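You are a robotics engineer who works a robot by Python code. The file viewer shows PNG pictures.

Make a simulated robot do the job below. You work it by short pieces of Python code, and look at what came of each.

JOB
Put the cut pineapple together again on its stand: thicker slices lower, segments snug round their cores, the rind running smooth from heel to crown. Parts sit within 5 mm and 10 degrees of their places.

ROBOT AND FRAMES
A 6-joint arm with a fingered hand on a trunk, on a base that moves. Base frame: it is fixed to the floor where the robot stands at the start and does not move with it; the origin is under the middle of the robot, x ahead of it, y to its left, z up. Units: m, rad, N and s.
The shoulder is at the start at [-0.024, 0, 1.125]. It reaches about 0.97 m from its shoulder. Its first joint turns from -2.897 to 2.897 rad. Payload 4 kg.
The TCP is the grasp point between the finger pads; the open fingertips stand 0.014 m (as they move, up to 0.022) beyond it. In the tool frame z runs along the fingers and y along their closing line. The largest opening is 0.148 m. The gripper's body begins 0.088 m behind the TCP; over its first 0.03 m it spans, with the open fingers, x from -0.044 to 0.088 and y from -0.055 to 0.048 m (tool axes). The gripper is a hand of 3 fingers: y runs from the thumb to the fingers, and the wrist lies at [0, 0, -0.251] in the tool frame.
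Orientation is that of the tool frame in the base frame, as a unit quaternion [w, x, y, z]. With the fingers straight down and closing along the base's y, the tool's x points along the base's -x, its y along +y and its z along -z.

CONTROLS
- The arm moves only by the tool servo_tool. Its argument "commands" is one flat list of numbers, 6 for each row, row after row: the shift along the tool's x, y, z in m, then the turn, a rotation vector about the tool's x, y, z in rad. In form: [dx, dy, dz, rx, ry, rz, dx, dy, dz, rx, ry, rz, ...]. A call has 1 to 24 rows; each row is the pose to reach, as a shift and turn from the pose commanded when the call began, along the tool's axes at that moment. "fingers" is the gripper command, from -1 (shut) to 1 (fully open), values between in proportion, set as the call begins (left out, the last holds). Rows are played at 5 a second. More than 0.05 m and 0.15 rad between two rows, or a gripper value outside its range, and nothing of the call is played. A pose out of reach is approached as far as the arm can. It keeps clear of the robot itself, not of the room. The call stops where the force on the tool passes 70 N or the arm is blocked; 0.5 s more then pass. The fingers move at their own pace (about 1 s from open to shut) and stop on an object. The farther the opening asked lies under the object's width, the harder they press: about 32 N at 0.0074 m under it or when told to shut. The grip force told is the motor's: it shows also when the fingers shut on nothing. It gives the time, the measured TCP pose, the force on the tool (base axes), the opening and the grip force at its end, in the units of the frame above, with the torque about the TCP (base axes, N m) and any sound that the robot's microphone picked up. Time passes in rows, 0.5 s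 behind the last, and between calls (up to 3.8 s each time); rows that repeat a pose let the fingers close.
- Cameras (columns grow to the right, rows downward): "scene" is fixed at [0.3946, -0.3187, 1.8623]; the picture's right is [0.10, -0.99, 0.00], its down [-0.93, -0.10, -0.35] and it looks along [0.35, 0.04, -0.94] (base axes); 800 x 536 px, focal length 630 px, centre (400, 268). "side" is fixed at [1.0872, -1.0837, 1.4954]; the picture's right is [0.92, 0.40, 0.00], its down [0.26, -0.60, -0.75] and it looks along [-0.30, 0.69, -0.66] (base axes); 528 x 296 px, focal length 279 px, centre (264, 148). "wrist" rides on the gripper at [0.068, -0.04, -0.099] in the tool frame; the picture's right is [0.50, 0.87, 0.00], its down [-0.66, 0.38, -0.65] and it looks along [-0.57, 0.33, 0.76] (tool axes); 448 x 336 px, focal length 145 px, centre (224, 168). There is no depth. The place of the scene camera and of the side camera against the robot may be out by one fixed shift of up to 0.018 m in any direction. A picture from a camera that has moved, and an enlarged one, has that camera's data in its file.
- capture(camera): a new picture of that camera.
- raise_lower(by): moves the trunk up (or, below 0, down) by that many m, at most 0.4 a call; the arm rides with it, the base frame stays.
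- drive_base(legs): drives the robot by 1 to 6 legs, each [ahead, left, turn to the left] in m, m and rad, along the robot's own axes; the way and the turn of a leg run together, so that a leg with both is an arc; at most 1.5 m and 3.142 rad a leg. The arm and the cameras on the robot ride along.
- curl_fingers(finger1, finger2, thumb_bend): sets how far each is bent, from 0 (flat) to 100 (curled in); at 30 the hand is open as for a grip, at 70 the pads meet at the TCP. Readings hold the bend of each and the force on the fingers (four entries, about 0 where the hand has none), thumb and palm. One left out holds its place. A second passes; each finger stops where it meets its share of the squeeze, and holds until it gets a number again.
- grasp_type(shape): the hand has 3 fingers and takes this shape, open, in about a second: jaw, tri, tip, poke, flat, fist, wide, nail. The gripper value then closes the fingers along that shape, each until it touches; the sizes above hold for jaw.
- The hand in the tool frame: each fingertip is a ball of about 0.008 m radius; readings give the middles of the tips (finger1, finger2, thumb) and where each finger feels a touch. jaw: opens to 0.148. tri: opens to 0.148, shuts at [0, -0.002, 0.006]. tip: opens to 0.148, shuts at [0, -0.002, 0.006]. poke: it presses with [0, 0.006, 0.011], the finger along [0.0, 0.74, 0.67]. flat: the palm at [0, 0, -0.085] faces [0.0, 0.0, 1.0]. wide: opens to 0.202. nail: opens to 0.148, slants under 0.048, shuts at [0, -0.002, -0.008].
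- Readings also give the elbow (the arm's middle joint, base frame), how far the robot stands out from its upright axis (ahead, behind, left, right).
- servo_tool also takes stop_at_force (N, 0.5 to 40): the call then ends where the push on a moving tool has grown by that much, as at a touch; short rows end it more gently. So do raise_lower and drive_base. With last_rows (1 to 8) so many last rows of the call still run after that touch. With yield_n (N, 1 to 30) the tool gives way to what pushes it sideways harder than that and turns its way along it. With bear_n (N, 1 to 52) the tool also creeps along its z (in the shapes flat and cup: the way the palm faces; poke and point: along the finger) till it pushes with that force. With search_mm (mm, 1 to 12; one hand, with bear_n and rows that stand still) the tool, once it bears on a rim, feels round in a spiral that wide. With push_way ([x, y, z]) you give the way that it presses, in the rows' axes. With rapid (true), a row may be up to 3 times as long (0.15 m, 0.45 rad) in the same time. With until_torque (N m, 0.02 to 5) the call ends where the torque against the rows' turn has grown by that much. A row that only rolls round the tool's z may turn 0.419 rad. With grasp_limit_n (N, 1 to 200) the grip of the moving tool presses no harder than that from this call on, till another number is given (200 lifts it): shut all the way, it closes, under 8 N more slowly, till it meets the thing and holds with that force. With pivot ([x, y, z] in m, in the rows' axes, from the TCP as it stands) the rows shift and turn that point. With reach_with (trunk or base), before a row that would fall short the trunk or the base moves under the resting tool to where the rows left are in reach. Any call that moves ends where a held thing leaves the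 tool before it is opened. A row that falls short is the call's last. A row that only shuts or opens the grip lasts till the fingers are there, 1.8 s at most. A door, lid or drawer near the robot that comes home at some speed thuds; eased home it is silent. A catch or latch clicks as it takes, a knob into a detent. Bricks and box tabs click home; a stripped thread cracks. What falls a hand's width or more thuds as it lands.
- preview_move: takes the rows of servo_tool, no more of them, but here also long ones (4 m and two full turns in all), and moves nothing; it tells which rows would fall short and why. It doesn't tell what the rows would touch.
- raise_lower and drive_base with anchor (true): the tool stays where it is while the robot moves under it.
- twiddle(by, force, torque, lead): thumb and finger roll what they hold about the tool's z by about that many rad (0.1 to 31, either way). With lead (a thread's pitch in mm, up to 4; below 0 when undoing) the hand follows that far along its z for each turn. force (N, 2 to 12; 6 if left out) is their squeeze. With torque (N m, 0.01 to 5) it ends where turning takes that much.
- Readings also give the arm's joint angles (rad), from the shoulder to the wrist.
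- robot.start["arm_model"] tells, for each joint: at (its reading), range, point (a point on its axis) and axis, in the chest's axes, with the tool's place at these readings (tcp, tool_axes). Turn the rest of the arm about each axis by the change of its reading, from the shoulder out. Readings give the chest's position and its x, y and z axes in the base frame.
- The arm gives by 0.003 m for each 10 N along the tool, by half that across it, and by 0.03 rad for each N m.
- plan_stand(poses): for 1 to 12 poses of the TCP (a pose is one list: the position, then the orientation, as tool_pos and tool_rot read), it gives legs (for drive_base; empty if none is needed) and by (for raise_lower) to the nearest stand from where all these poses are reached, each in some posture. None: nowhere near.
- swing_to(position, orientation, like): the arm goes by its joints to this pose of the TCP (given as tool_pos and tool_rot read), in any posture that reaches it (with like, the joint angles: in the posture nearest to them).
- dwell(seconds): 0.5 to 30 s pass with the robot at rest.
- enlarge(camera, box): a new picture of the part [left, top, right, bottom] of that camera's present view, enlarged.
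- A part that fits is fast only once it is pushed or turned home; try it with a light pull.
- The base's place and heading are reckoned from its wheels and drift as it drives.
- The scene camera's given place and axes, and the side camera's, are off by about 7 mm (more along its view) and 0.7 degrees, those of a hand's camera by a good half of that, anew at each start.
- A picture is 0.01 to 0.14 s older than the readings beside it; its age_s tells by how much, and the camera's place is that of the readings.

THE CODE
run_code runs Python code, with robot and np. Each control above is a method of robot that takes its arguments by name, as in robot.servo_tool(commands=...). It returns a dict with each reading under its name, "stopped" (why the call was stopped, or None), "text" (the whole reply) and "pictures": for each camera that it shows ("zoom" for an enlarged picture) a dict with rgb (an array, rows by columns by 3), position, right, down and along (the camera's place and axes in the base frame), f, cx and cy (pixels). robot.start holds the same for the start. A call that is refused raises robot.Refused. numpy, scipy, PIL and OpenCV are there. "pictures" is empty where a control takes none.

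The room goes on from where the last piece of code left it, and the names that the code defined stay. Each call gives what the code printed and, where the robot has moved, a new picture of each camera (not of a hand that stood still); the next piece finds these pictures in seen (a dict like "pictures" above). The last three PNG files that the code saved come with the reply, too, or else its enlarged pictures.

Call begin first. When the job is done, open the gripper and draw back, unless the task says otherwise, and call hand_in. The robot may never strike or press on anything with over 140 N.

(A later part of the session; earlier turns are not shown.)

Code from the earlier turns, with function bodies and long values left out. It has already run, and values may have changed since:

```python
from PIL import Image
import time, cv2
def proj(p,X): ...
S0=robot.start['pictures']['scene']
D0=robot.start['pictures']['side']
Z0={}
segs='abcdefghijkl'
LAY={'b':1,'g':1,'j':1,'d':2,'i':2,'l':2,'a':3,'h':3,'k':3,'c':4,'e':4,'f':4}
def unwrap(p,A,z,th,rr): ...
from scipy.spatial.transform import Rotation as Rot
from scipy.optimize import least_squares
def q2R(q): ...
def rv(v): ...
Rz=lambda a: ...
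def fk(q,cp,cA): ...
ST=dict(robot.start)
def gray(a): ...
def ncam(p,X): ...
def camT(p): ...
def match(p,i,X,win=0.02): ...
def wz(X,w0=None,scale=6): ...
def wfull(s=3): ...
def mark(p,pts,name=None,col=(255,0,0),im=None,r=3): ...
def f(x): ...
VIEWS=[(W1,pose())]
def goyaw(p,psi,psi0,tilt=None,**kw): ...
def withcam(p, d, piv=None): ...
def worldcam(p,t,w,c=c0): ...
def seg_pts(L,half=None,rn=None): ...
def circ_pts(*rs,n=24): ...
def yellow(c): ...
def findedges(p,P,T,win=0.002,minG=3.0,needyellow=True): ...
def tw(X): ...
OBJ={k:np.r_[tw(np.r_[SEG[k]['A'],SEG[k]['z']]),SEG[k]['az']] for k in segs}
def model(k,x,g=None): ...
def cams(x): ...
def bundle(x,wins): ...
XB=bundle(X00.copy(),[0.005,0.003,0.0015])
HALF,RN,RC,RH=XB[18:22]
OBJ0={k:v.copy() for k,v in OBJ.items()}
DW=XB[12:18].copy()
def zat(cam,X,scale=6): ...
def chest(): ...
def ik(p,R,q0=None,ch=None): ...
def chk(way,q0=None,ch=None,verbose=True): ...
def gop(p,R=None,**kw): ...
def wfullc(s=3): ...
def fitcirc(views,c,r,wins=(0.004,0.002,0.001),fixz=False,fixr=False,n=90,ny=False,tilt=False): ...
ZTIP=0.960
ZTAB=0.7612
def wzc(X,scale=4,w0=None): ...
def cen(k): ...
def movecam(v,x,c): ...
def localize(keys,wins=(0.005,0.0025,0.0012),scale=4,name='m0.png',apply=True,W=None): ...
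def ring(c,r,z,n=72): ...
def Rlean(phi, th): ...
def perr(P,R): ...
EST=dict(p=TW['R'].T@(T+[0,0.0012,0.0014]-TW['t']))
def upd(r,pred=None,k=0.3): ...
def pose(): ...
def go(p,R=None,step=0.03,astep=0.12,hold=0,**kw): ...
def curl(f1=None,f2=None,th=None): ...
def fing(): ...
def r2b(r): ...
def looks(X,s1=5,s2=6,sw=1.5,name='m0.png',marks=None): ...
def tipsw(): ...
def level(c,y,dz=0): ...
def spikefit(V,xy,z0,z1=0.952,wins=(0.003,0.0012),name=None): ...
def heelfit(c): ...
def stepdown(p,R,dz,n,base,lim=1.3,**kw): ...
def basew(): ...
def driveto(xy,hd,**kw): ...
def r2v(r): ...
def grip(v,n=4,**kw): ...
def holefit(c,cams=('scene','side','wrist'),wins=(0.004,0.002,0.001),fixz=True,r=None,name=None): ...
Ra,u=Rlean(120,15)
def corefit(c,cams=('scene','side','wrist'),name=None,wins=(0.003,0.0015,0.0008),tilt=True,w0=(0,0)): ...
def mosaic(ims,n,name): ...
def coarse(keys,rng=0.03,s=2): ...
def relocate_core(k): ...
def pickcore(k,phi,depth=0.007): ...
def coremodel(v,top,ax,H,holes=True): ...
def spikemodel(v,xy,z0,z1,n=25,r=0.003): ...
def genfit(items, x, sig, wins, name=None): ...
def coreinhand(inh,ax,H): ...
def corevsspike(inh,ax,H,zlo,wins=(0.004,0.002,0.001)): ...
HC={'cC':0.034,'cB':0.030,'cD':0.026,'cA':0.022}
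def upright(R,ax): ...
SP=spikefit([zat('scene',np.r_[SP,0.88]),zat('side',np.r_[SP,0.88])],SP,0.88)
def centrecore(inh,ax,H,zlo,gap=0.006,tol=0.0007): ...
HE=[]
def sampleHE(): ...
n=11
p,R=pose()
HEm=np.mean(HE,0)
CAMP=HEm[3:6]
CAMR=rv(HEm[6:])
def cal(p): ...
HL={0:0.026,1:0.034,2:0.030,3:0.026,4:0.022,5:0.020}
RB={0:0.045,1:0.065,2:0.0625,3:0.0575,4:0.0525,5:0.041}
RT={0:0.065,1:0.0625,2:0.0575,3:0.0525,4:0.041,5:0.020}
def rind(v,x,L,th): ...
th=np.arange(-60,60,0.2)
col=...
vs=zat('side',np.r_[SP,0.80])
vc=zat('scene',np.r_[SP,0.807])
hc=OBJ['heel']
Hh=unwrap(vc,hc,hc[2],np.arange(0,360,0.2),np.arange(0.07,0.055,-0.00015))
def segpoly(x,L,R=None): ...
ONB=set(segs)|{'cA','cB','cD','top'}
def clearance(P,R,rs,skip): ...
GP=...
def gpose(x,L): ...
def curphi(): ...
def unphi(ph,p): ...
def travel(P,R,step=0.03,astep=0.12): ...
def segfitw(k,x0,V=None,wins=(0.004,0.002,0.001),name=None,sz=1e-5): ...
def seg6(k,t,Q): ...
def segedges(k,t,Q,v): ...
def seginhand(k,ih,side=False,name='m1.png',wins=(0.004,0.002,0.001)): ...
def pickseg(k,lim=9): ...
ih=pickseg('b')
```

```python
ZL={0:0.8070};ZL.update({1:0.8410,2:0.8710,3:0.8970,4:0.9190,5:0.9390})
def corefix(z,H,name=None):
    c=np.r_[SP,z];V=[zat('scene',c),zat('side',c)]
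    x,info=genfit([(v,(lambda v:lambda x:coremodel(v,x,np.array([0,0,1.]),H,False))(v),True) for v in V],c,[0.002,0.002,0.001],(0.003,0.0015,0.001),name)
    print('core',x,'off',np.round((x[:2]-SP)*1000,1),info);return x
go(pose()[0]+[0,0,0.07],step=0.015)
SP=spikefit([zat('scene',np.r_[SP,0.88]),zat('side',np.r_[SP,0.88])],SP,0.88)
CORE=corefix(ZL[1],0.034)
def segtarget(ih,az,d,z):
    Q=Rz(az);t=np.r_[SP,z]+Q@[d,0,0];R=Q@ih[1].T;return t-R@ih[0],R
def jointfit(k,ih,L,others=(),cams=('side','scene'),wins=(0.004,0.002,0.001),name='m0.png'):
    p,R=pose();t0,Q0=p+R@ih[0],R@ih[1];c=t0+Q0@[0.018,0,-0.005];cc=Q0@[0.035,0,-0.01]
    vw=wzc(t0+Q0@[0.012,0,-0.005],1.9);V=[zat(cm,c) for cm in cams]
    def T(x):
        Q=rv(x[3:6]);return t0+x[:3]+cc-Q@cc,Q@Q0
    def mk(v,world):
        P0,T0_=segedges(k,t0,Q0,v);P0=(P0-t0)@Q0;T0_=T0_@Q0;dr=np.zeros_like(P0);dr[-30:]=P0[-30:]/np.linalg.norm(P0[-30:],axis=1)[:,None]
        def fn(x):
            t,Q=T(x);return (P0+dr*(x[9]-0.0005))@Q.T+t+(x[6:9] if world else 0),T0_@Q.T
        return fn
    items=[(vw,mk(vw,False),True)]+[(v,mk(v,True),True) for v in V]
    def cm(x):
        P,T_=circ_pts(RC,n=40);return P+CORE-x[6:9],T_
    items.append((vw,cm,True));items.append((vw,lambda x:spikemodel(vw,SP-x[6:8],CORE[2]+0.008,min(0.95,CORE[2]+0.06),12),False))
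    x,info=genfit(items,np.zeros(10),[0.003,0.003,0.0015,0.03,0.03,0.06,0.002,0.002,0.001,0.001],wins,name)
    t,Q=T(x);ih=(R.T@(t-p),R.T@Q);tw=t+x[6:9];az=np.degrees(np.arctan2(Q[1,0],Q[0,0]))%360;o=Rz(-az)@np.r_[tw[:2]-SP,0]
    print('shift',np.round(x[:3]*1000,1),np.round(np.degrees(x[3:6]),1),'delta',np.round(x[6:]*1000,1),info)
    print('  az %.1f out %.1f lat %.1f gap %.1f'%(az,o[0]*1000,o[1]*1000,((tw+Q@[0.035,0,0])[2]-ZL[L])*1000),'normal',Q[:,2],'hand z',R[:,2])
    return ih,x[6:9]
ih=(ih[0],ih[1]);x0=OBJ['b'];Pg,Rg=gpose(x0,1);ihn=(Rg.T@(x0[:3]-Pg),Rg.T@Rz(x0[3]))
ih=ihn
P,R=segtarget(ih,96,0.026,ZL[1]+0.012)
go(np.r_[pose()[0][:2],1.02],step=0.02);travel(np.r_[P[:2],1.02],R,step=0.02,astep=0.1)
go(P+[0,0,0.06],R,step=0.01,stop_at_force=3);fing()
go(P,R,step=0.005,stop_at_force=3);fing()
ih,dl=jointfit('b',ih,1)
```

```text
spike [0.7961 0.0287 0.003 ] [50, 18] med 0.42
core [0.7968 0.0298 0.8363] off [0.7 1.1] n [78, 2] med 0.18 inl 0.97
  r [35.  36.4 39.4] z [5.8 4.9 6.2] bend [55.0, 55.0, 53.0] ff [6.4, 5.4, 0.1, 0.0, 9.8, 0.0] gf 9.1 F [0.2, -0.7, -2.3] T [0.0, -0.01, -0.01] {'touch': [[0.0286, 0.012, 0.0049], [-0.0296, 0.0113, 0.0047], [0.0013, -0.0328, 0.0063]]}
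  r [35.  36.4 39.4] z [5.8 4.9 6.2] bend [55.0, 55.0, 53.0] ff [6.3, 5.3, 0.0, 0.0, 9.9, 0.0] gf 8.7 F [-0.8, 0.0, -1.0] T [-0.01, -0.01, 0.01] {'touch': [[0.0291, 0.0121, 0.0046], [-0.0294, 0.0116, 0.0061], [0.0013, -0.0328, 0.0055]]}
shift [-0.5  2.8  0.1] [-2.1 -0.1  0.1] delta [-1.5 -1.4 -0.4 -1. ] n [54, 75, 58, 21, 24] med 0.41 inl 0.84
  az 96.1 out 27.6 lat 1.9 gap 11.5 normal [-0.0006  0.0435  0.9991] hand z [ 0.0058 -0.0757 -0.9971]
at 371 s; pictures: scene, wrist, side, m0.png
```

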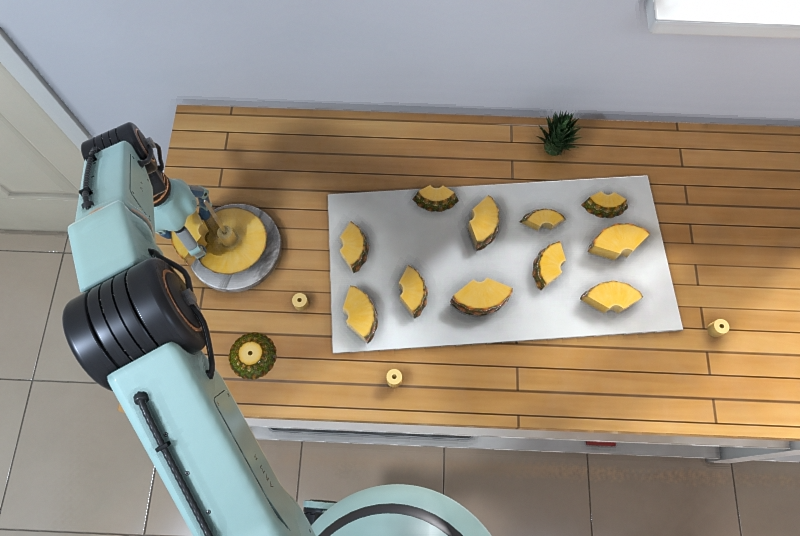

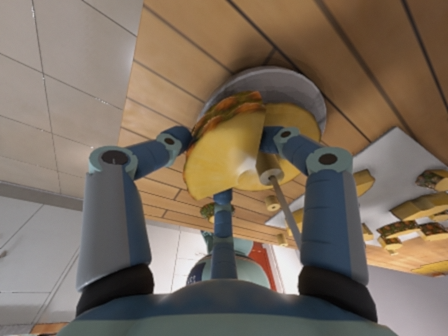

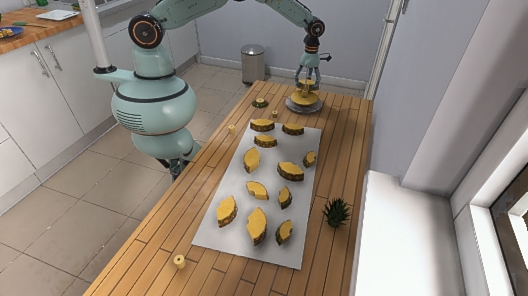

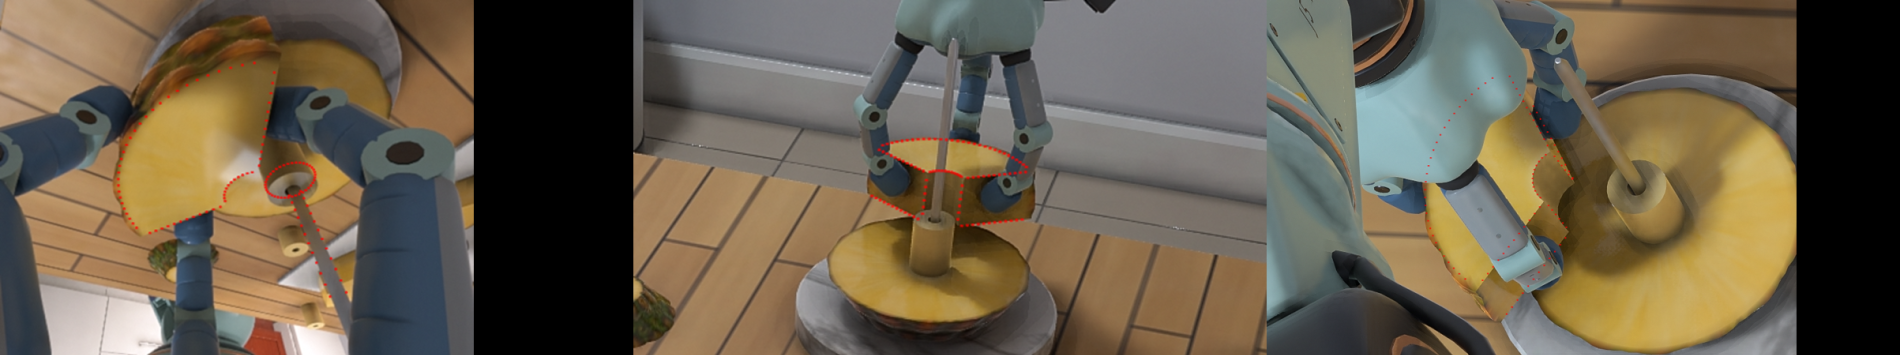

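```python
def genfit(items,x,sig,wins,name=None):
    x=np.array(x,float);x0=x.copy();sig=np.array(sig,float)
    for win in wins:
        E=[findedges(v,*fn(x),win=win,needyellow=ny,minG=2.0) for v,fn,ny in items]
        f=lambda x:np.concatenate([((proj(v,fn(x)[0][i])-uv)*nn).sum(1) for (v,fn,ny),(i,uv,nn) in zip(items,E)]+[(x-x0)/sig*0.3])
        s=least_squares(f,x,loss='cauchy',f_scale=0.6,x_scale=sig);x=s.x
    res=abs(s.fun[:-len(x)]);info='n %s med %.2f inl %.2f'%([len(e[0]) for e in E],np.median(res) if len(res) else -1,np.mean(res<1.5) if len(res) else 0)
    if name:
        ims={}
        for v,fn,ny in items:ims[id(v)]=mark(v,fn(x)[0],r=0.6,im=ims.get(id(v)))
        ims=[cv2.resize(i,(int(i.shape[1]*480/i.shape[0]),480),interpolation=cv2.INTER_CUBIC) for i in ims.values()]
        ims=[i[:,max(0,(i.shape[1]-630)//2):][:,:630] for i in ims]
        mosaic(ims,min(3,len(ims)),name)
    return x,info
def corefix(z,H,name=None):
    c=np.r_[SP,z];V=[zat('scene',c),zat('side',c)]
    x,info=genfit([(v,(lambda v:lambda x:coremodel(v,np.r_[x,z],np.array([0,0,1.]),H,False))(v),True) for v in V],SP,[0.002,0.002],(0.002,0.0012,0.0008),name)
    print('core off',np.round((x[:2]-SP)*1000,1),info);return np.r_[x,z]
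CORE=corefix(ZL[1],0.034,'m1.png')
ih,dl=jointfit('b',ih,1)
```

```text
core off [-1.1 -0.4] n [68, 76] med 0.38 inl 0.94
shift [0.2 0.4 0.4] [-0.1 -0.1 -0.2] delta [-1.7 -1.9 -0.7 -0.4] n [49, 75, 59, 38, 23] med 0.33 inl 0.86
  az 95.9 out 27.5 lat 2.2 gap 11.6 normal [-0.0018  0.0457  0.999 ] hand z [ 0.0058 -0.0757 -0.9971]
at 371 s; pictures: m1.png, m0.png
```

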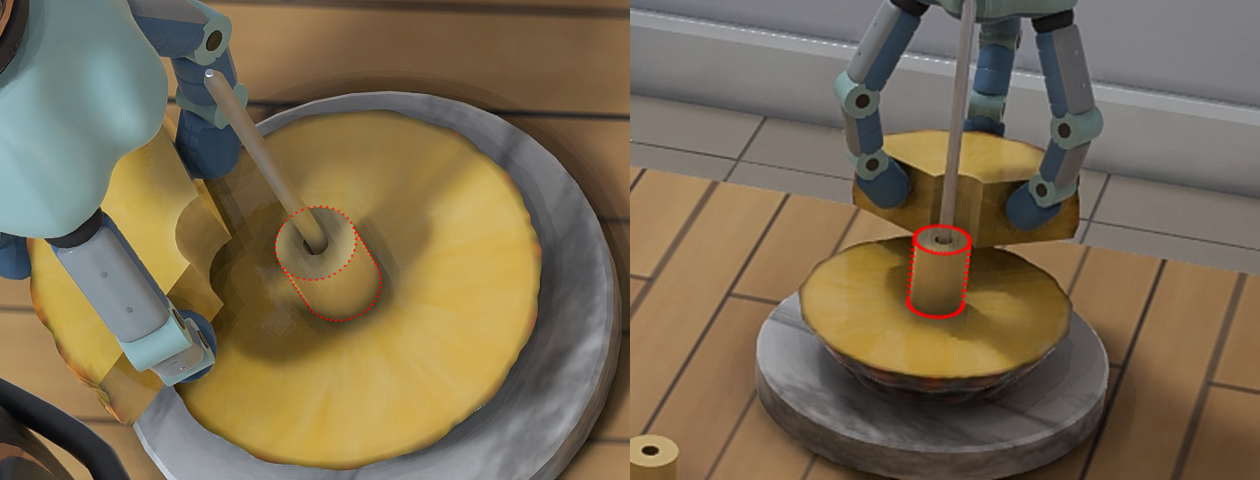

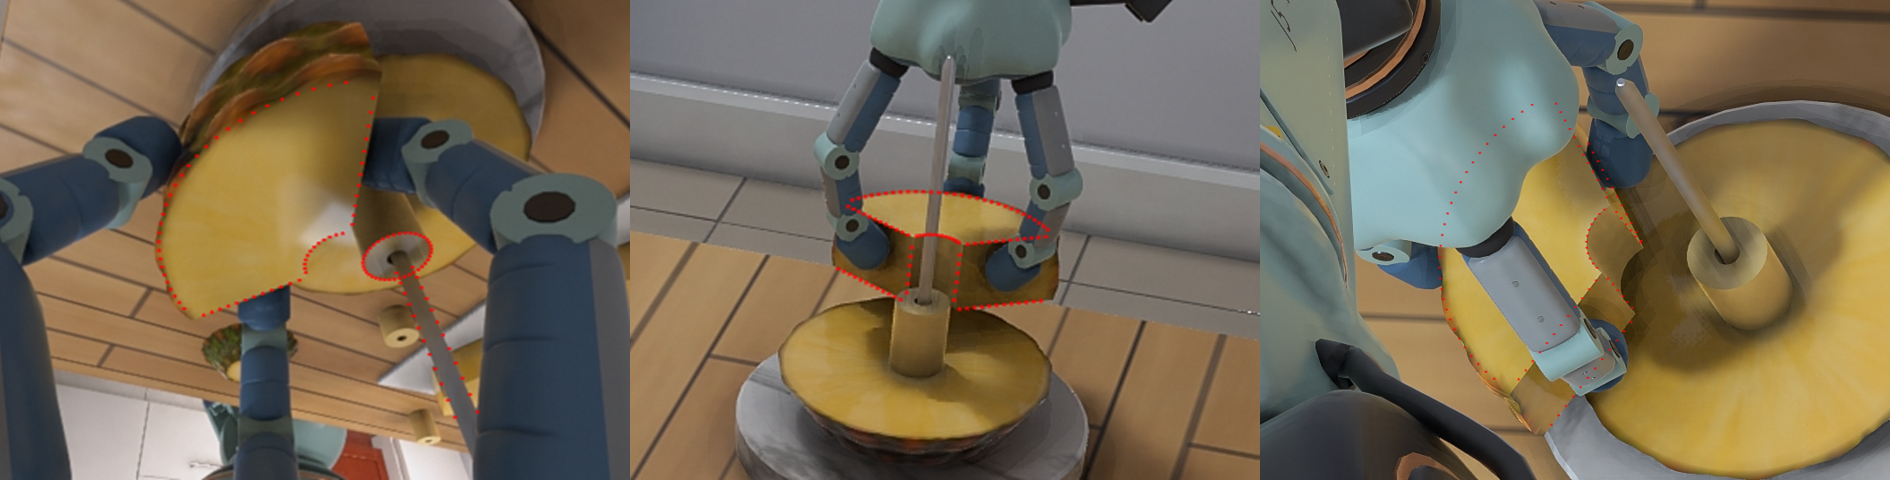

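```python
WT={1:1.45,2:1.15,3:0.85,4:0.5}
def setdown(k,ih,dl,az,d,L,gap=0.004):
    for it in range(3):
        P,R=segtarget(ih,az,d,ZL[L]+gap);go(P-dl,R,step=0.002,astep=0.015,hold=1,stop_at_force=3);assert not ST['stopped']
        ih,dl=jointfit(k,ih,L,wins=(0.002,0.001))
        P,R=segtarget(ih,az,d,ZL[L]+gap);e=perr(P-dl,R)
        if np.abs(e[0]).max()<0.9 and np.abs(e[1]).max()<1.0:break
    p,R=pose();r=upd(robot.dwell(seconds=1.5),k=0);F0=np.array(r['mean force']);print('F0',F0,'ff',r['finger forces'])
    for i in range(1,9):
        r=go(p-[0,0,gap-0.002+0.0008*i],R,step=0.002,hold=5);dF=np.array(r['mean force'])-F0;print(i,np.round(dF,1),end='; ')
        if dF[2]>0.7:break
    else:raise Exception('no touch')
    print();return ih,dl
def release(L,ro=None):
    grip(r2v(ro or GP[L]['r']+0.0035),5)
    p,R=pose();go(p+[0,0,0.022],R,step=0.003,stop_at_force=2.5);fing();assert not ST['stopped']
def standfit(k,x0,cams=('scene','side'),name='m1.png',wins=(0.003,0.0015,0.001)):
    L=LAY[k];c=x0[:3]+Rz(x0[3])@[0.01,0,0];V=[zat(cm,c) for cm in cams]
    x,info=genfit([(v,lambda x:model(k,x),True) for v in V],x0,[0.004,0.004,0.0005,4],wins,name)
    o=Rz(-x[3])@np.r_[x[:2]-SP,0];print(k,'az %.1f out %.1f lat %.1f dz %.1f'%(x[3],o[0]*1000,o[1]*1000,(x[2]-ZL[L])*1000),info);OBJ[k]=x;return x
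def nominal(az,d,L):return np.r_[SP+d*np.array([np.cos(np.radians(az)),np.sin(np.radians(az))]),ZL[L],az]
ih,dl=setdown('b',ih,dl,96,0.017,1)
release(1)
u=Rz(96)[:,0];p,R=pose();go(p+0.012*u+[0,0,0.03],R,step=0.01);go(np.r_[(p+0.02*u)[:2],1.02],R,step=0.02)
travel([0.72,-0.30,1.02],Rlean(194,4)[0])
standfit('b',nominal(96,0.017,1));
```

```text
shift [-0.2 -0.3 -0.4] [-0.2  0.1 -0.1] delta [-1.7 -1.2  0.5 -0.2] n [48, 57, 53, 39, 24] med 0.34 inl 0.88
  az 95.7 out 18.0 lat 0.1 gap 4.8 normal [0.0036 0.0037 1.    ] hand z [ 0.0015 -0.03   -0.9995]
shift [0.3 0.3 0.3] [ 0.1  0.1 -0. ] delta [-1.7 -1.5 -0.2 -1. ] n [49, 55, 52, 39, 24] med 0.33 inl 0.87
  az 96.3 out 17.4 lat -0.6 gap 3.6 normal [-0.002  -0.0042  1.    ] hand z [ 0.0093 -0.0235 -0.9997]
F0 [ 0.    1.76 -0.94] ff [6.4, 5.3, 0.1, 0.0, 9.7, 1.7]
1 [ 0.2 -0.9  0.2]; 2 [0.2 0.4 0.8]; 
  r [41.4 40.8 42.1] z [5.5 5.3 6.3] bend [52.0, 52.0, 51.0] ff [0.0, 0.1, 0.1, 0.1, 0.1, 2.6] gf 0.0 F [-0.3, 2.7, -0.2] T [-0.32, -0.02, 0.02] {}
STOPPED: stopped in row 8: the force on the tool changed by as much as was asked; the commanded pose now lies on the row's line, as far along as the tool got
  r [41.6 41.4 42.1] z [5.6 4.8 6.3] bend [52.0, 52.0, 51.0] ff [0.1, 0.0, 0.1, 0.0, 0.1, 1.9] gf 0.0 F [-0.4, 2.0, 0.1] T [-0.16, -0.03, 0.02] {}
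Traceback (most recent call last):
  File "code64", line 24, in <module>
    release(1)
    ~~~~~~~^^^
  File "code64", line 17, in release
    p,R=pose();go(p+[0,0,0.022],R,step=0.003,stop_at_force=2.5);fing();assert not ST['stopped']
                                                                              ^^^^^^^^^^^^^^^^^
AssertionError
at 382 s; pictures: scene, wrist, side, m0.png
```

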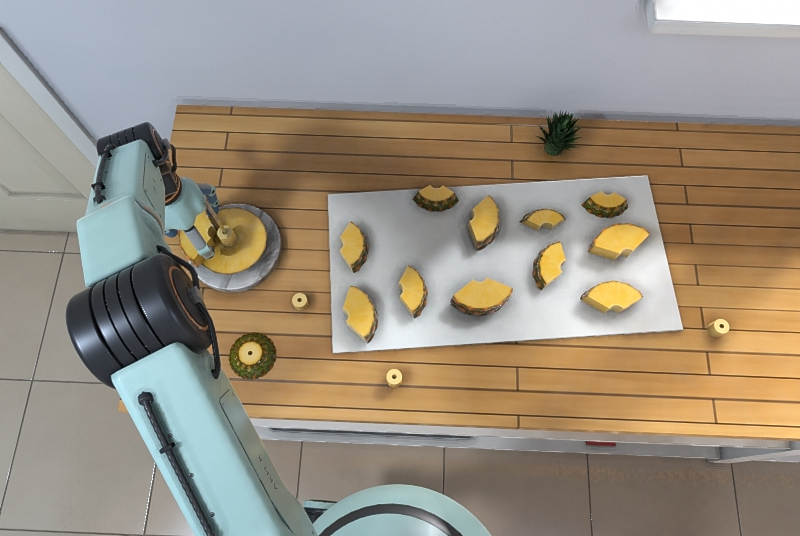

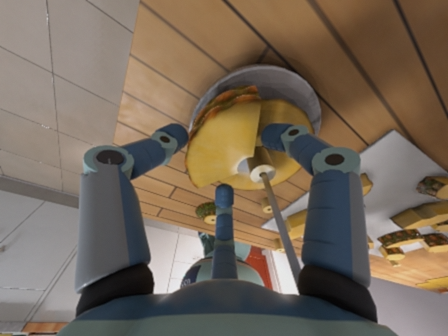

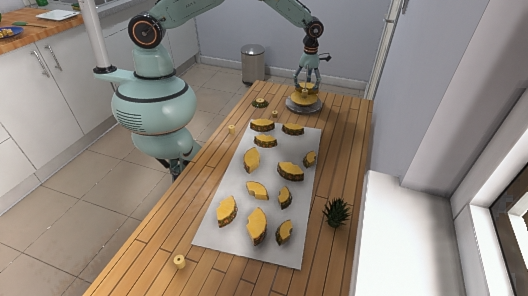

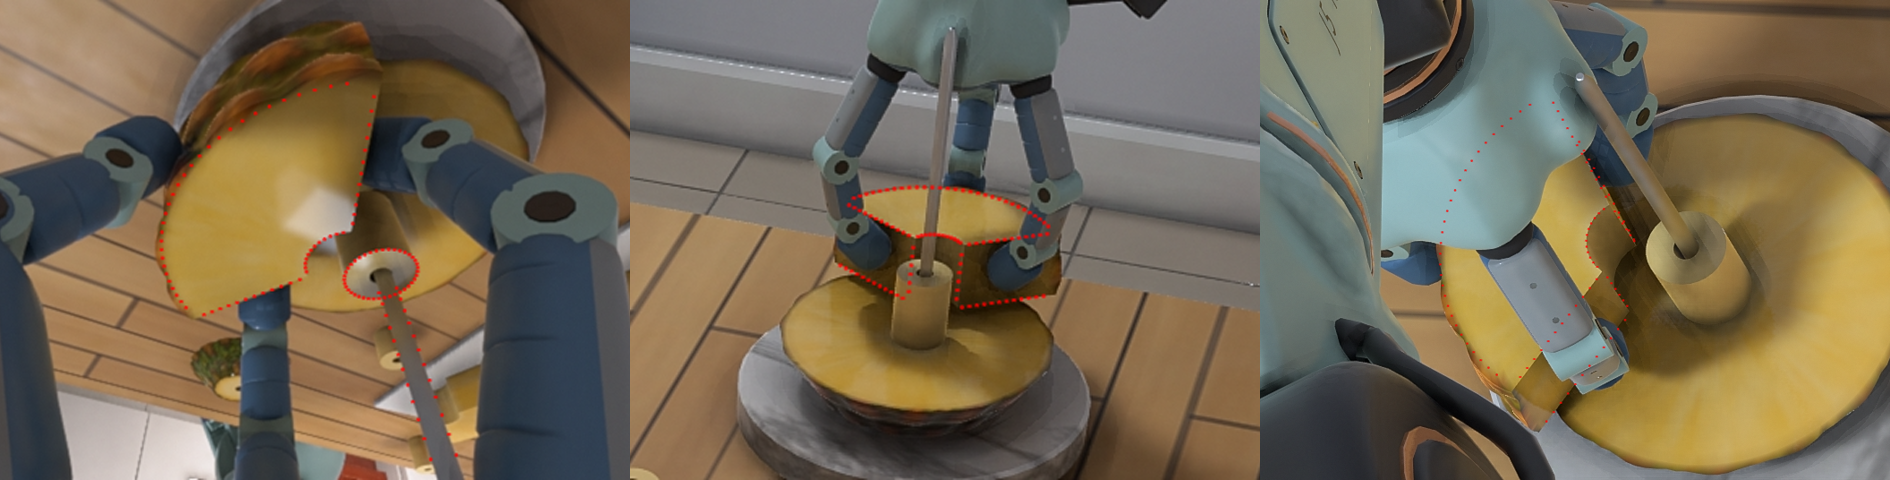

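```python
u=Rz(96)[:,0];p,R=pose();go(p+0.005*u+[0,0,0.004],R,step=0.003);fing()
go(p+0.015*u+[0,0,0.03],R,step=0.01);go(np.r_[(p+0.02*u)[:2],1.02],R,step=0.02)
travel([0.72,-0.36,1.02],Rlean(194,4)[0])
SPn=spikefit([zat('scene',np.r_[SP,0.88]),zat('side',np.r_[SP,0.88])],SP,0.88)
standfit('b',nominal(96,0.017,1));
```

```text
r [41.6 41.4 42.1] z [5.6 4.8 6.3] bend [52.0, 52.0, 51.0] ff [0.0, 0.1, 0.1, 0.1, 0.0, 0.0] gf 0.0 F [-0.4, 0.4, 0.2] T [0.01, -0.01, 0.01] {}
spike [0.7961 0.0284 0.003 ] [50, 50] med 0.25
b az 96.4 out 15.6 lat -0.3 dz -0.3 n [36, 34] med 0.15 inl 1.00
at 389 s; pictures: scene, wrist, side, m1.png
```

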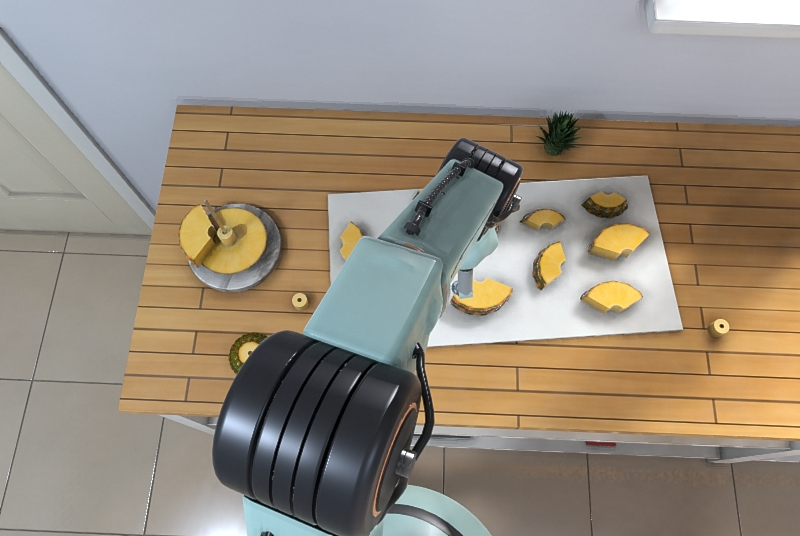

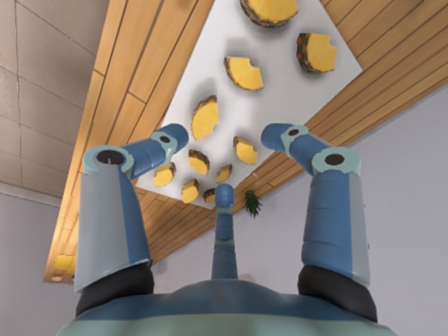

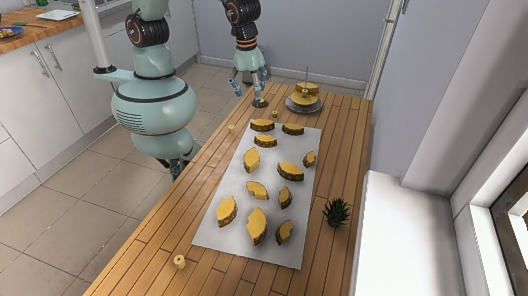

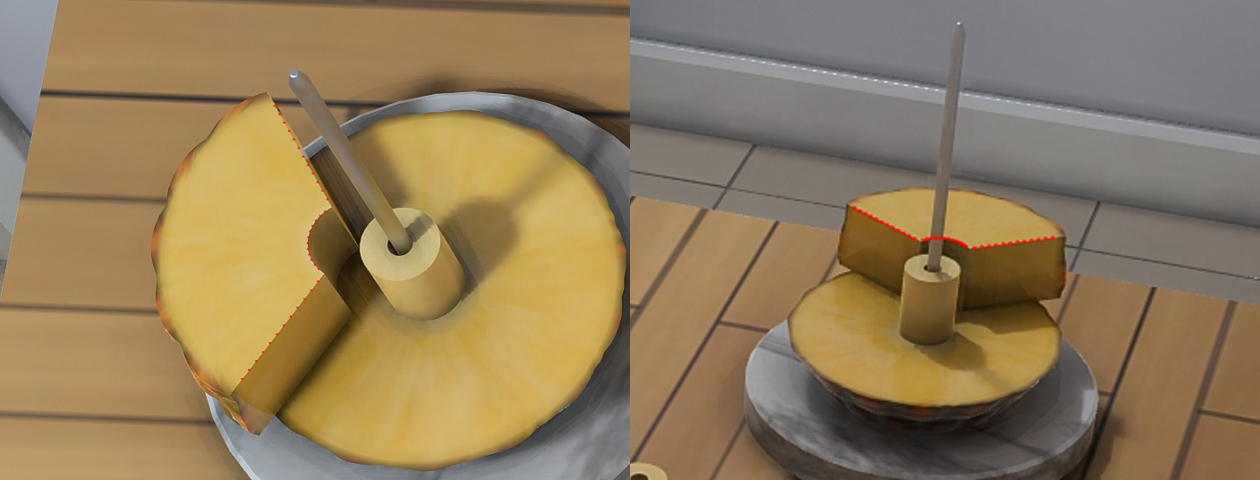

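```python
GP[1].update(lean=8,dep=0.0125);GP[2].update(lean=6.5,dep=0.011)
def palmclear(P,R):
    a=np.radians(np.arange(0,360,5));best=9
    for z_,r_ in((-0.088,0.046),(-0.097,0.0485),(-0.11,0.046),(-0.136,0.036)):
        X=P+np.c_[r_*np.cos(a),r_*np.sin(a),np.full(len(a),z_)]@R.T
        c=X.mean(0);u=np.r_[SP-c[:2],0];D=np.linalg.norm(u);u/=D
        i=np.argmax((X-c)@u);e=D-(X[i]-c)@u-0.003
        best=min(best,max(e,X[i,2]-ZTIP))
    return best
def carry(k,ih,az,d,L):
    go(pose()[0]+[0,0,0.06],step=0.015)
    P,R=segtarget(ih,az,d+0.008,ZL[L]+0.012);zt=max(1.02,P[2]+0.06)
    go(np.r_[pose()[0][:2],zt],step=0.02)
    s=spikefit([zat('scene',np.r_[SP,0.88]),zat('side',np.r_[SP,0.88])],SP,max(0.88,ZL[L]+0.005));assert np.linalg.norm(s-SP)<0.002
    travel(np.r_[P[:2],zt],R,step=0.02,astep=0.1)
    go(P+[0,0,0.04],R,step=0.01,stop_at_force=3);assert not ST['stopped']
    go(P,R,step=0.005,stop_at_force=3);fing();assert not ST['stopped']
    ih,dl=jointfit(k,ih,L)
    P,R=segtarget(ih,az,d,ZL[L]);print('palm clearance mm',round(palmclear(P,R)*1000,1))
    return ih,dl
def nomih(k):
    x0=OBJ[k];Pg,Rg=gpose(x0,LAY[k]);return (Rg.T@(x0[:3]-Pg),Rg.T@Rz(x0[3]))
ih=pickseg('j');ih=nomih('j')
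ih,dl=carry('j',ih,336,0.017,1)
```

```text
r [46.8 47.6 48.1] z [5.4 5.5 6.2] bend [49.0, 49.0, 48.0] ff [0.0, 0.0, 0.1, 0.1, 0.1, 0.1] gf 0.1 F [0.4, 0.4, 0.0] T [-0.02, 0.0, -0.04] {}
j [   0.7783   -0.4192    0.8015 -166.0655] moved [-1.9  0.9  0.  -0.2] n [36] med 0.05 inl 1.00
j [   0.7781   -0.4194    0.8015 -165.8437] moved [-0.2 -0.3 -0.   0.2] n [31] med 0.17 inl 1.00
  r [42.3 42.4 42.4] z [5.8 6.2 5.9] bend [51.0, 51.0, 51.0] ff [0.0, 0.0, 0.0, 0.0, 0.0, 0.0] gf 0.0 F [0.2, 0.5, 0.4] T [0.02, 0.0, 0.03] {}
  r [35.6 37.  36.4] z [5.9 6.1 5.1] bend [55.0, 54.0, 54.0] ff [6.0, 6.6, 0.1, 0.0, 7.7, 0.0] gf 8.9 F [-0.8, 0.3, 0.7] T [0.01, 0.03, -0.02] {'touch': [[0.0292, 0.0137, 0.0048], [-0.0297, 0.0139, 0.005], [-0.0013, -0.0322, 0.0073]]}
  r [35.6 36.1 36.4] z [5.9 5.9 5.1] bend [55.0, 54.0, 54.0] ff [6.6, 7.0, 0.0, 0.0, 8.9, 0.0] gf 8.7 F [-1.0, -0.6, -1.0] T [-0.01, -0.01, -0.01] {'touch': [[0.0274, 0.013, 0.0044], [-0.0295, 0.0133, 0.0044], [-0.0013, -0.0322, 0.0065]]}
[-0.19, 0.01, -1.63]
inhand shift mm [ 0.4 -2.1 -2.3] rot deg [-2.2  0.8 -2.2] normal [0.0139 0.0375 0.9992] n [46] med 0.14 inl 0.85
spike [0.7961 0.0284 0.003 ] [50, 50] med 0.25
  r [35.3 36.5 38.1] z [6.9 6.2 6.1] bend [55.0, 55.0, 54.0] ff [4.9, 7.2, 0.0, 0.1, 10.0, 0.0] gf 9.3 F [-0.5, -0.6, -2.0] T [0.02, 0.03, -0.02] {'touch': [[0.0273, 0.012, 0.0051], [-0.0287, 0.0121, 0.0049], [-0.0004, -0.0336, 0.007]]}
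shift [ 2.5  0.4 -2.1] [ 1.9  1.6 -0.9] delta [-0.8 -2.2 -0.2 -0.6] n [57, 54, 20, 39, 23] med 0.49 inl 0.89
  az 335.3 out 28.9 lat -0.4 gap 9.6 normal [ 0.0294 -0.029   0.9991] hand z [-0.1288  0.052  -0.9903]
palm clearance mm 5.9
at 419 s; pictures: scene, wrist, side, m2.png, m1.png, m0.png
```

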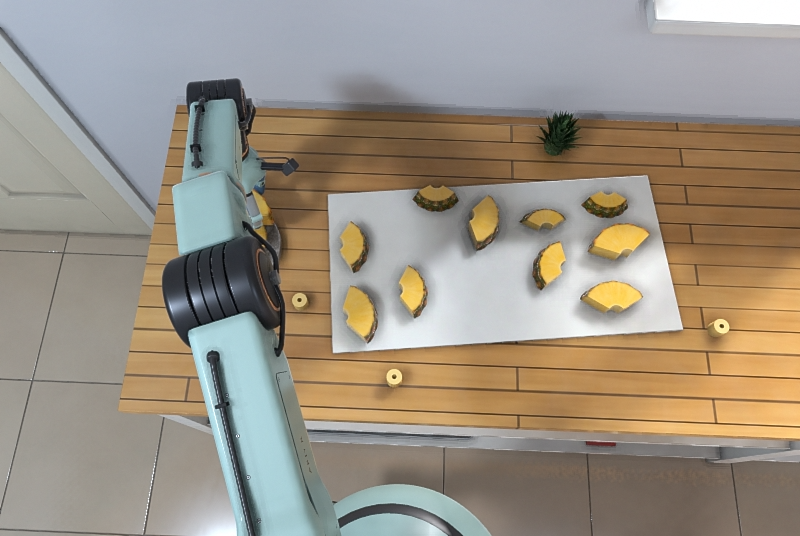

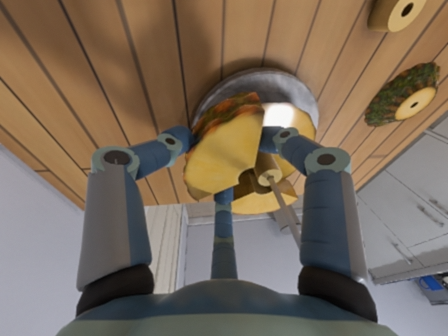

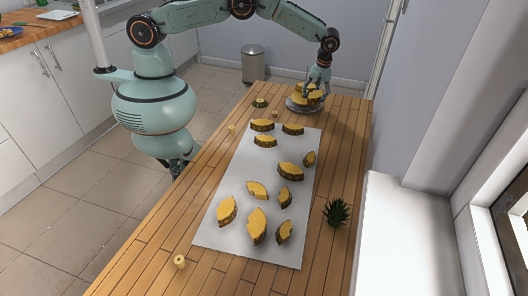

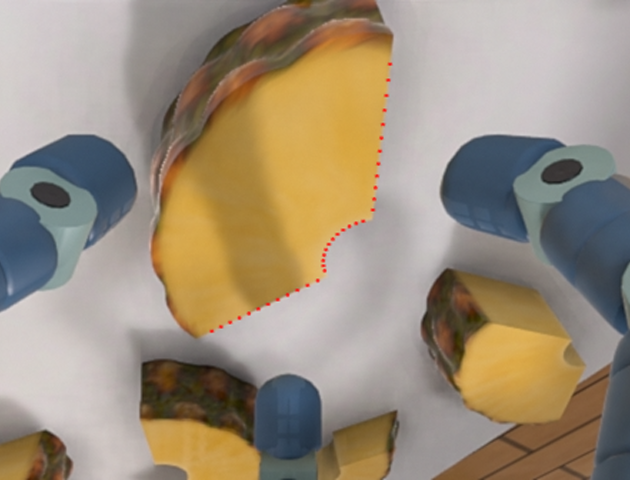

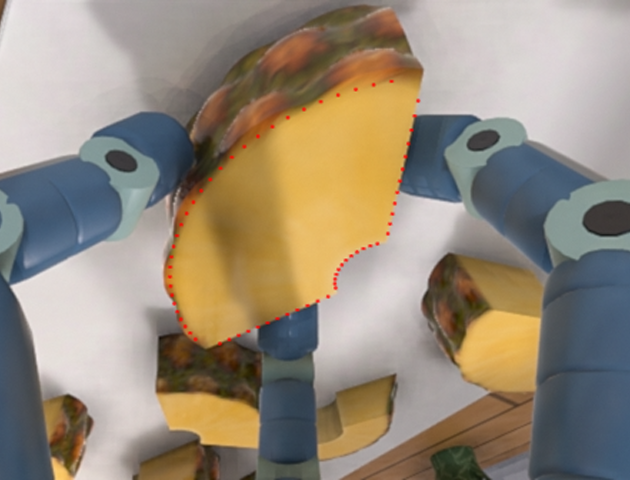

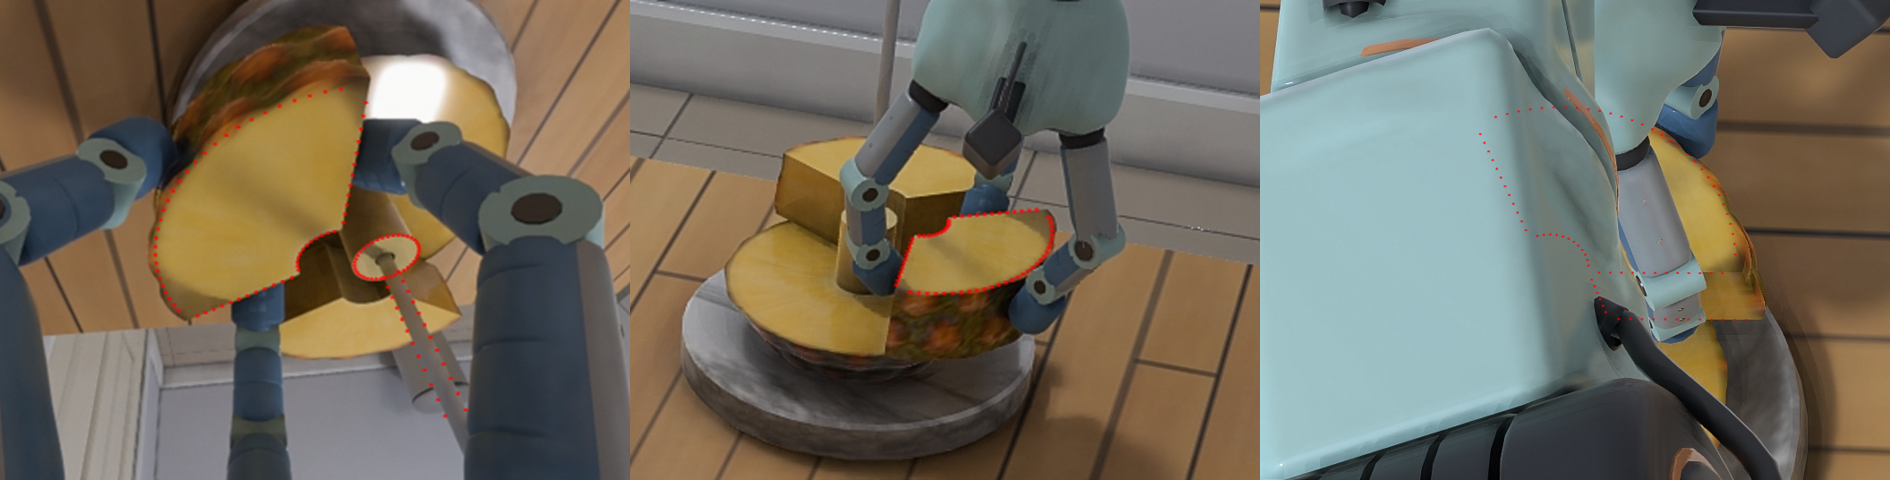

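```python
def leave(az,to=(0.72,-0.36,1.03),phi=194):
    u=Rz(az)[:,0];p,R=pose();go(p+0.012*u+[0,0,0.03],R,step=0.01);go(np.r_[(p+0.02*u)[:2],max(1.02,p[2]+0.05)],R,step=0.02)
    travel(to,Rlean(phi,0)[0])
ih,dl=setdown('j',ih,dl,336,0.017,1)
release(1);leave(336)
standfit('b',OBJ['b'],name=None);standfit('j',nominal(336,0.017,1));
```

```text
shift [-0.3  0.2 -0.2] [ 0.1 -0.1 -0. ] delta [-0.6 -2.2  0.4 -0.5] n [58, 51, 31, 38, 23] med 0.47 inl 0.88
  az 335.8 out 16.9 lat 0.2 gap 4.3 normal [-0.0025 -0.0021  1.    ] hand z [-0.0989  0.0236 -0.9948]
F0 [ 0.17  0.22 -1.42] ff [5.3, 7.2, 0.0, 0.0, 10.3, 0.0]
1 [-0.   0.1  0.1]; 2 [-0.  -0.4  0. ]; 3 [-0.3 -0.4  0.7]; 
  r [42.1 42.3 41.8] z [5.9 6.5 6.1] bend [52.0, 51.0, 52.0] ff [0.0, 0.1, 0.0, 0.1, 0.1, 0.1] gf 0.1 F [-0.1, 0.6, 0.1] T [-0.02, -0.02, 0.01] {}
  r [42.1 42.3 41.8] z [5.9 6.5 6.1] bend [52.0, 51.0, 52.0] ff [0.1, 0.0, 0.0, 0.0, 0.0, 0.0] gf 0.0 F [-0.7, 0.2, 0.2] T [-0.01, -0.02, 0.0] {}
b az 96.4 out 15.7 lat -0.4 dz -0.4 n [36, 35] med 0.14 inl 0.99
j az 337.8 out 16.3 lat -1.9 dz -0.3 n [36, 36] med 0.15 inl 0.97
at 439 s; pictures: scene, wrist, side, m0.png, m1.png
```

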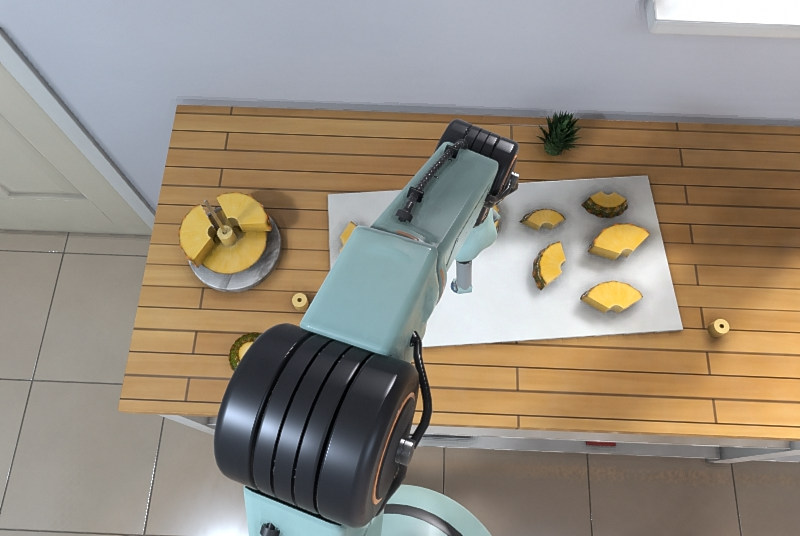

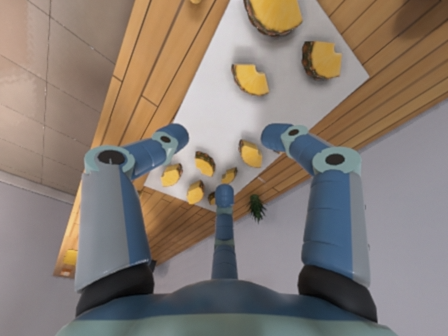

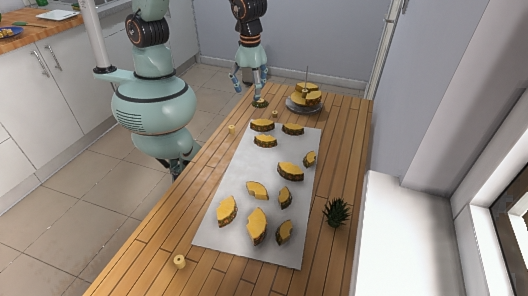

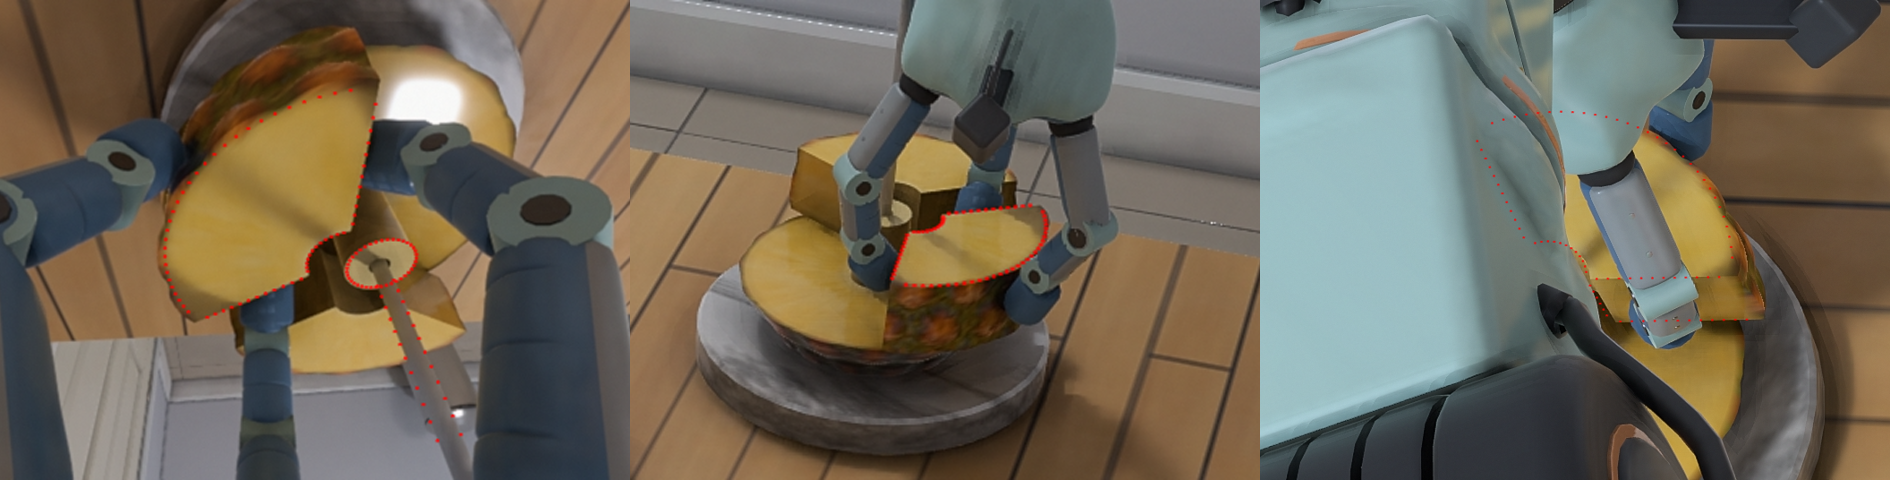

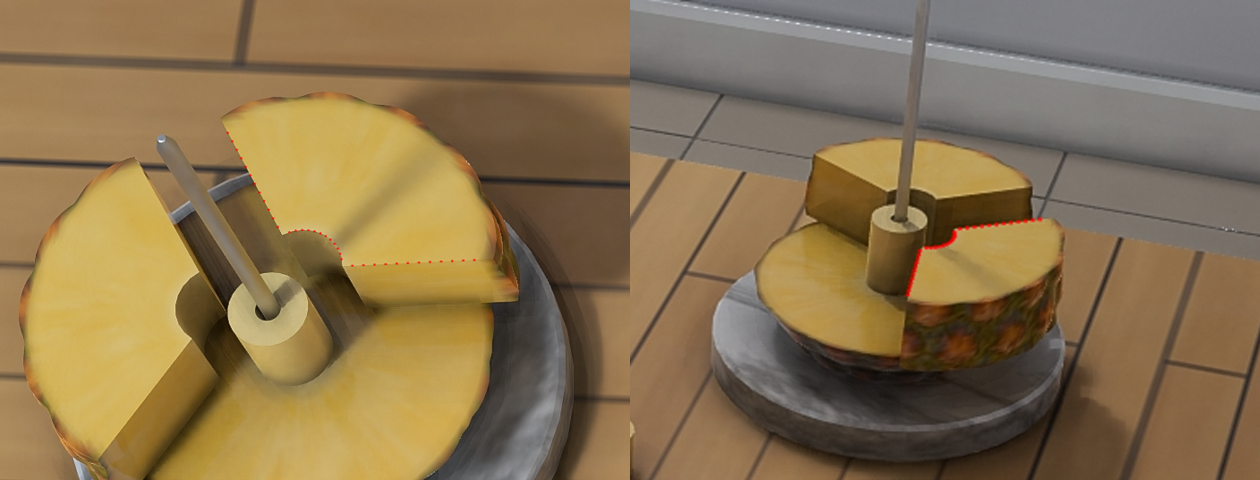

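```python
def solidpts(k):
    x=OBJ[k]
    if k in LAY:
        L=LAY[k];out=[]
        for t in np.linspace(0,1,8):
            P=segpoly(x,L,RT[L]+(RB[L]-RT[L])*t+0.0005);P=np.vstack([np.linspace(P[i],P[(i+1)%len(P)],max(2,int(np.linalg.norm(P[i]-P[(i+1)%len(P)])/0.002))) for i in range(len(P))])
            out.append(np.c_[P,np.full(len(P),x[2]-t*HL[L])])
        for s in(0.4,0.6,0.8):
            P=segpoly(x,L,RT[L]*s);out.append(np.c_[P,np.full(len(P),x[2])])
        return np.vstack(out)
    if k=='top':return np.vstack([ring(x,0.02+0.021*t,x[2]-0.02*t) for t in np.linspace(0,1,6)])
    return np.vstack([ring(x,RC,x[2]-HC[k]*t,24) for t in np.linspace(0,1,6)])
def fingerpts(P,R,rs):
    out=[]
    for ang,r_ in zip((30,150,270),rs):
        d=np.array([np.cos(np.radians(ang)),np.sin(np.radians(ang)),0]);al=np.radians(np.interp(r_,[0.012,0.023,0.038,0.052,0.067,0.082],[46,40,33,24,17,8]))
        out.append(np.array([P+R@(d*(r_+0.002+t*np.sin(al))+[0,0,0.006-t*np.cos(al)]) for t in np.linspace(0,0.045,12)]))
    return out
from scipy.spatial.distance import cdist
def clearance(P,R,rs,keys):
    S={k:solidpts(k) for k in keys}
    return [min((round(float(cdist(F,S[k]).min()-0.0105)*1000,1),k) for k in S) for F in fingerpts(P,R,rs)]
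GP[4]=dict(a=0.0225,lean=-14,dep=0.0075,r=0.029)
for k in 'gdilahkcef':
    L=LAY[k];print(k,[clearance(*gpose(OBJ[k],L),[GP[L]['r']+e]*3,ONB-{k}) for e in(0.009,0.005)])
for k in 'bj':print(k,clearance(*gpose(nominal(216,0.017,1),1),[0.0425]*3,[k]))
```

```text
g [[(70.4, 'i'), (32.6, 'i'), (2.7, 'f')], [(69.3, 'i'), (34.7, 'i'), (5.1, 'f')]]
d [[(63.2, 'c'), (22.9, 'c'), (19.0, 'e')], [(61.7, 'c'), (24.5, 'c'), (20.6, 'e')]]
i [[(95.2, 'g'), (70.5, 'h'), (7.6, 'g')], [(92.5, 'g'), (71.0, 'h'), (9.4, 'g')]]
l [[(72.9, 'cB'), (42.3, 'a'), (10.2, 'k')], [(73.8, 'cB'), (43.1, 'a'), (12.3, 'k')]]
a [[(32.0, 'l'), (108.4, 'l'), (52.4, 'k')], [(32.9, 'l'), (104.7, 'l'), (53.6, 'k')]]
h [[(18.3, 'g'), (33.6, 'i'), (49.2, 'd')], [(19.5, 'g'), (34.4, 'i'), (50.7, 'd')]]
k [[(29.9, 'l'), (44.6, 'a'), (89.1, 'd')], [(30.9, 'l'), (45.9, 'a'), (90.2, 'd')]]
c [[(105.0, 'd'), (51.1, 'd'), (53.0, 'd')], [(101.0, 'd'), (51.9, 'd'), (53.9, 'd')]]
e [[(18.8, 'g'), (33.3, 'h'), (69.6, 'f')], [(18.8, 'h'), (33.0, 'h'), (69.2, 'f')]]
f [[(57.1, 'e'), (62.0, 'g'), (5.9, 'g')], [(58.0, 'e'), (59.9, 'g'), (8.6, 'g')]]
b [(4.0, 'b'), (59.5, 'b'), (84.6, 'b')]
j [(60.7, 'j'), (5.1, 'j'), (85.5, 'j')]
at 439 s; pictures: none, as the robot has not moved
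```

```python
def reloc(keys,rng=0.015,name=None):
    coarse(keys,rng);localize(keys,wins=(0.003,0.0015,0.001),name=name);print('base',basew())
travel([0.68,-0.30,1.0],Rlean(235,0)[0]);upd(robot.grasp_type(shape='jaw'))
driveto([0.26,-0.58],94)
gop([0.68,-0.66,0.89],Rlean(230,0)[0])
reloc(['i','g','h','f','e','cD','d'],name='m0.png')
gop([0.72,-0.82,0.88],Rlean(230,0)[0])
inh,ax=pickcore('cD',230,0.008)
```

```text
base (array([ 0.2596, -0.5834]), np.float64(1.6504725082868787)) tool [ 0.7005 -0.6494  0.9995]
coarse 2184 1088 -0.001500000000000003 -3.469446951953614e-18 0.0
loc [-0.0009 -0.0013  0.0004  0.006 ] {'i': 36, 'g': 33, 'h': 36, 'f': 36, 'e': 36, 'cD': 40, 'd': 0} med 0.26 inl 0.98
base (array([ 0.2598, -0.5877]), np.float64(1.6564729118018402))
  r [27.2 27.9 27.5] z [6.6 5.7 6.3] bend [60.0, 60.0, 59.0] ff [0.0, 0.0, 0.1, 0.0, 0.1, 0.0] gf 0.0 F [-0.3, 0.0, 0.7] T [0.01, 0.02, 0.01] {}
hole [ 0.7365 -0.8463  0.7884] [36] 0.04
diff [ 0.0001 -0.0007  0.    ]
hole [ 0.7363 -0.8464  0.7884] [36] 0.05
(array([ 0.1, -0.3,  0. ]), array([0.08, 0.22, 0.3 ]))
  r [23.1 22.7 23.7] z [5.8 5.8 6.5] bend [62.0, 62.0, 62.0] ff [0.0, 0.0, 0.0, 0.0, 0.0, 0.0] gf 0.0 F [0.1, -0.7, -1.1] T [0.04, 0.03, 0.01] {}
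  r [17.5 18.1 17.6] z [4.5 4.7 5.3] bend [64.0, 65.0, 64.0] ff [4.9, 5.0, 0.2, 0.0, 4.5, 0.0] gf 5.9 F [-0.1, -0.2, 0.2] T [-0.02, 0.01, -0.03] {'touch': [[0.0115, 0.0063, 0.0044], [-0.0101, 0.0067, 0.0052], [-0.0003, -0.0116, 0.0049]]}
  r [17.5 18.1 17.6] z [4.5 4.7 5.3] bend [64.0, 65.0, 64.0] ff [4.9, 5.0, 0.1, 0.0, 4.5, 0.1] gf 5.8 F [0.6, -0.2, 0.8] T [0.01, -0.04, -0.01] {'touch': [[0.0108, 0.0069, 0.0053], [-0.0096, 0.0071, 0.0054], [-0.0006, -0.0121, 0.0052]]}
core [ 0.7365 -0.8458  0.796 ] tilt [1.7 1. ] [70] med 0.22
in hand [-0.      0.0007 -0.0023] [-0.0281 -0.0106 -0.9995]
at 457 s; pictures: scene, wrist, side, m0.png, m1.png
```

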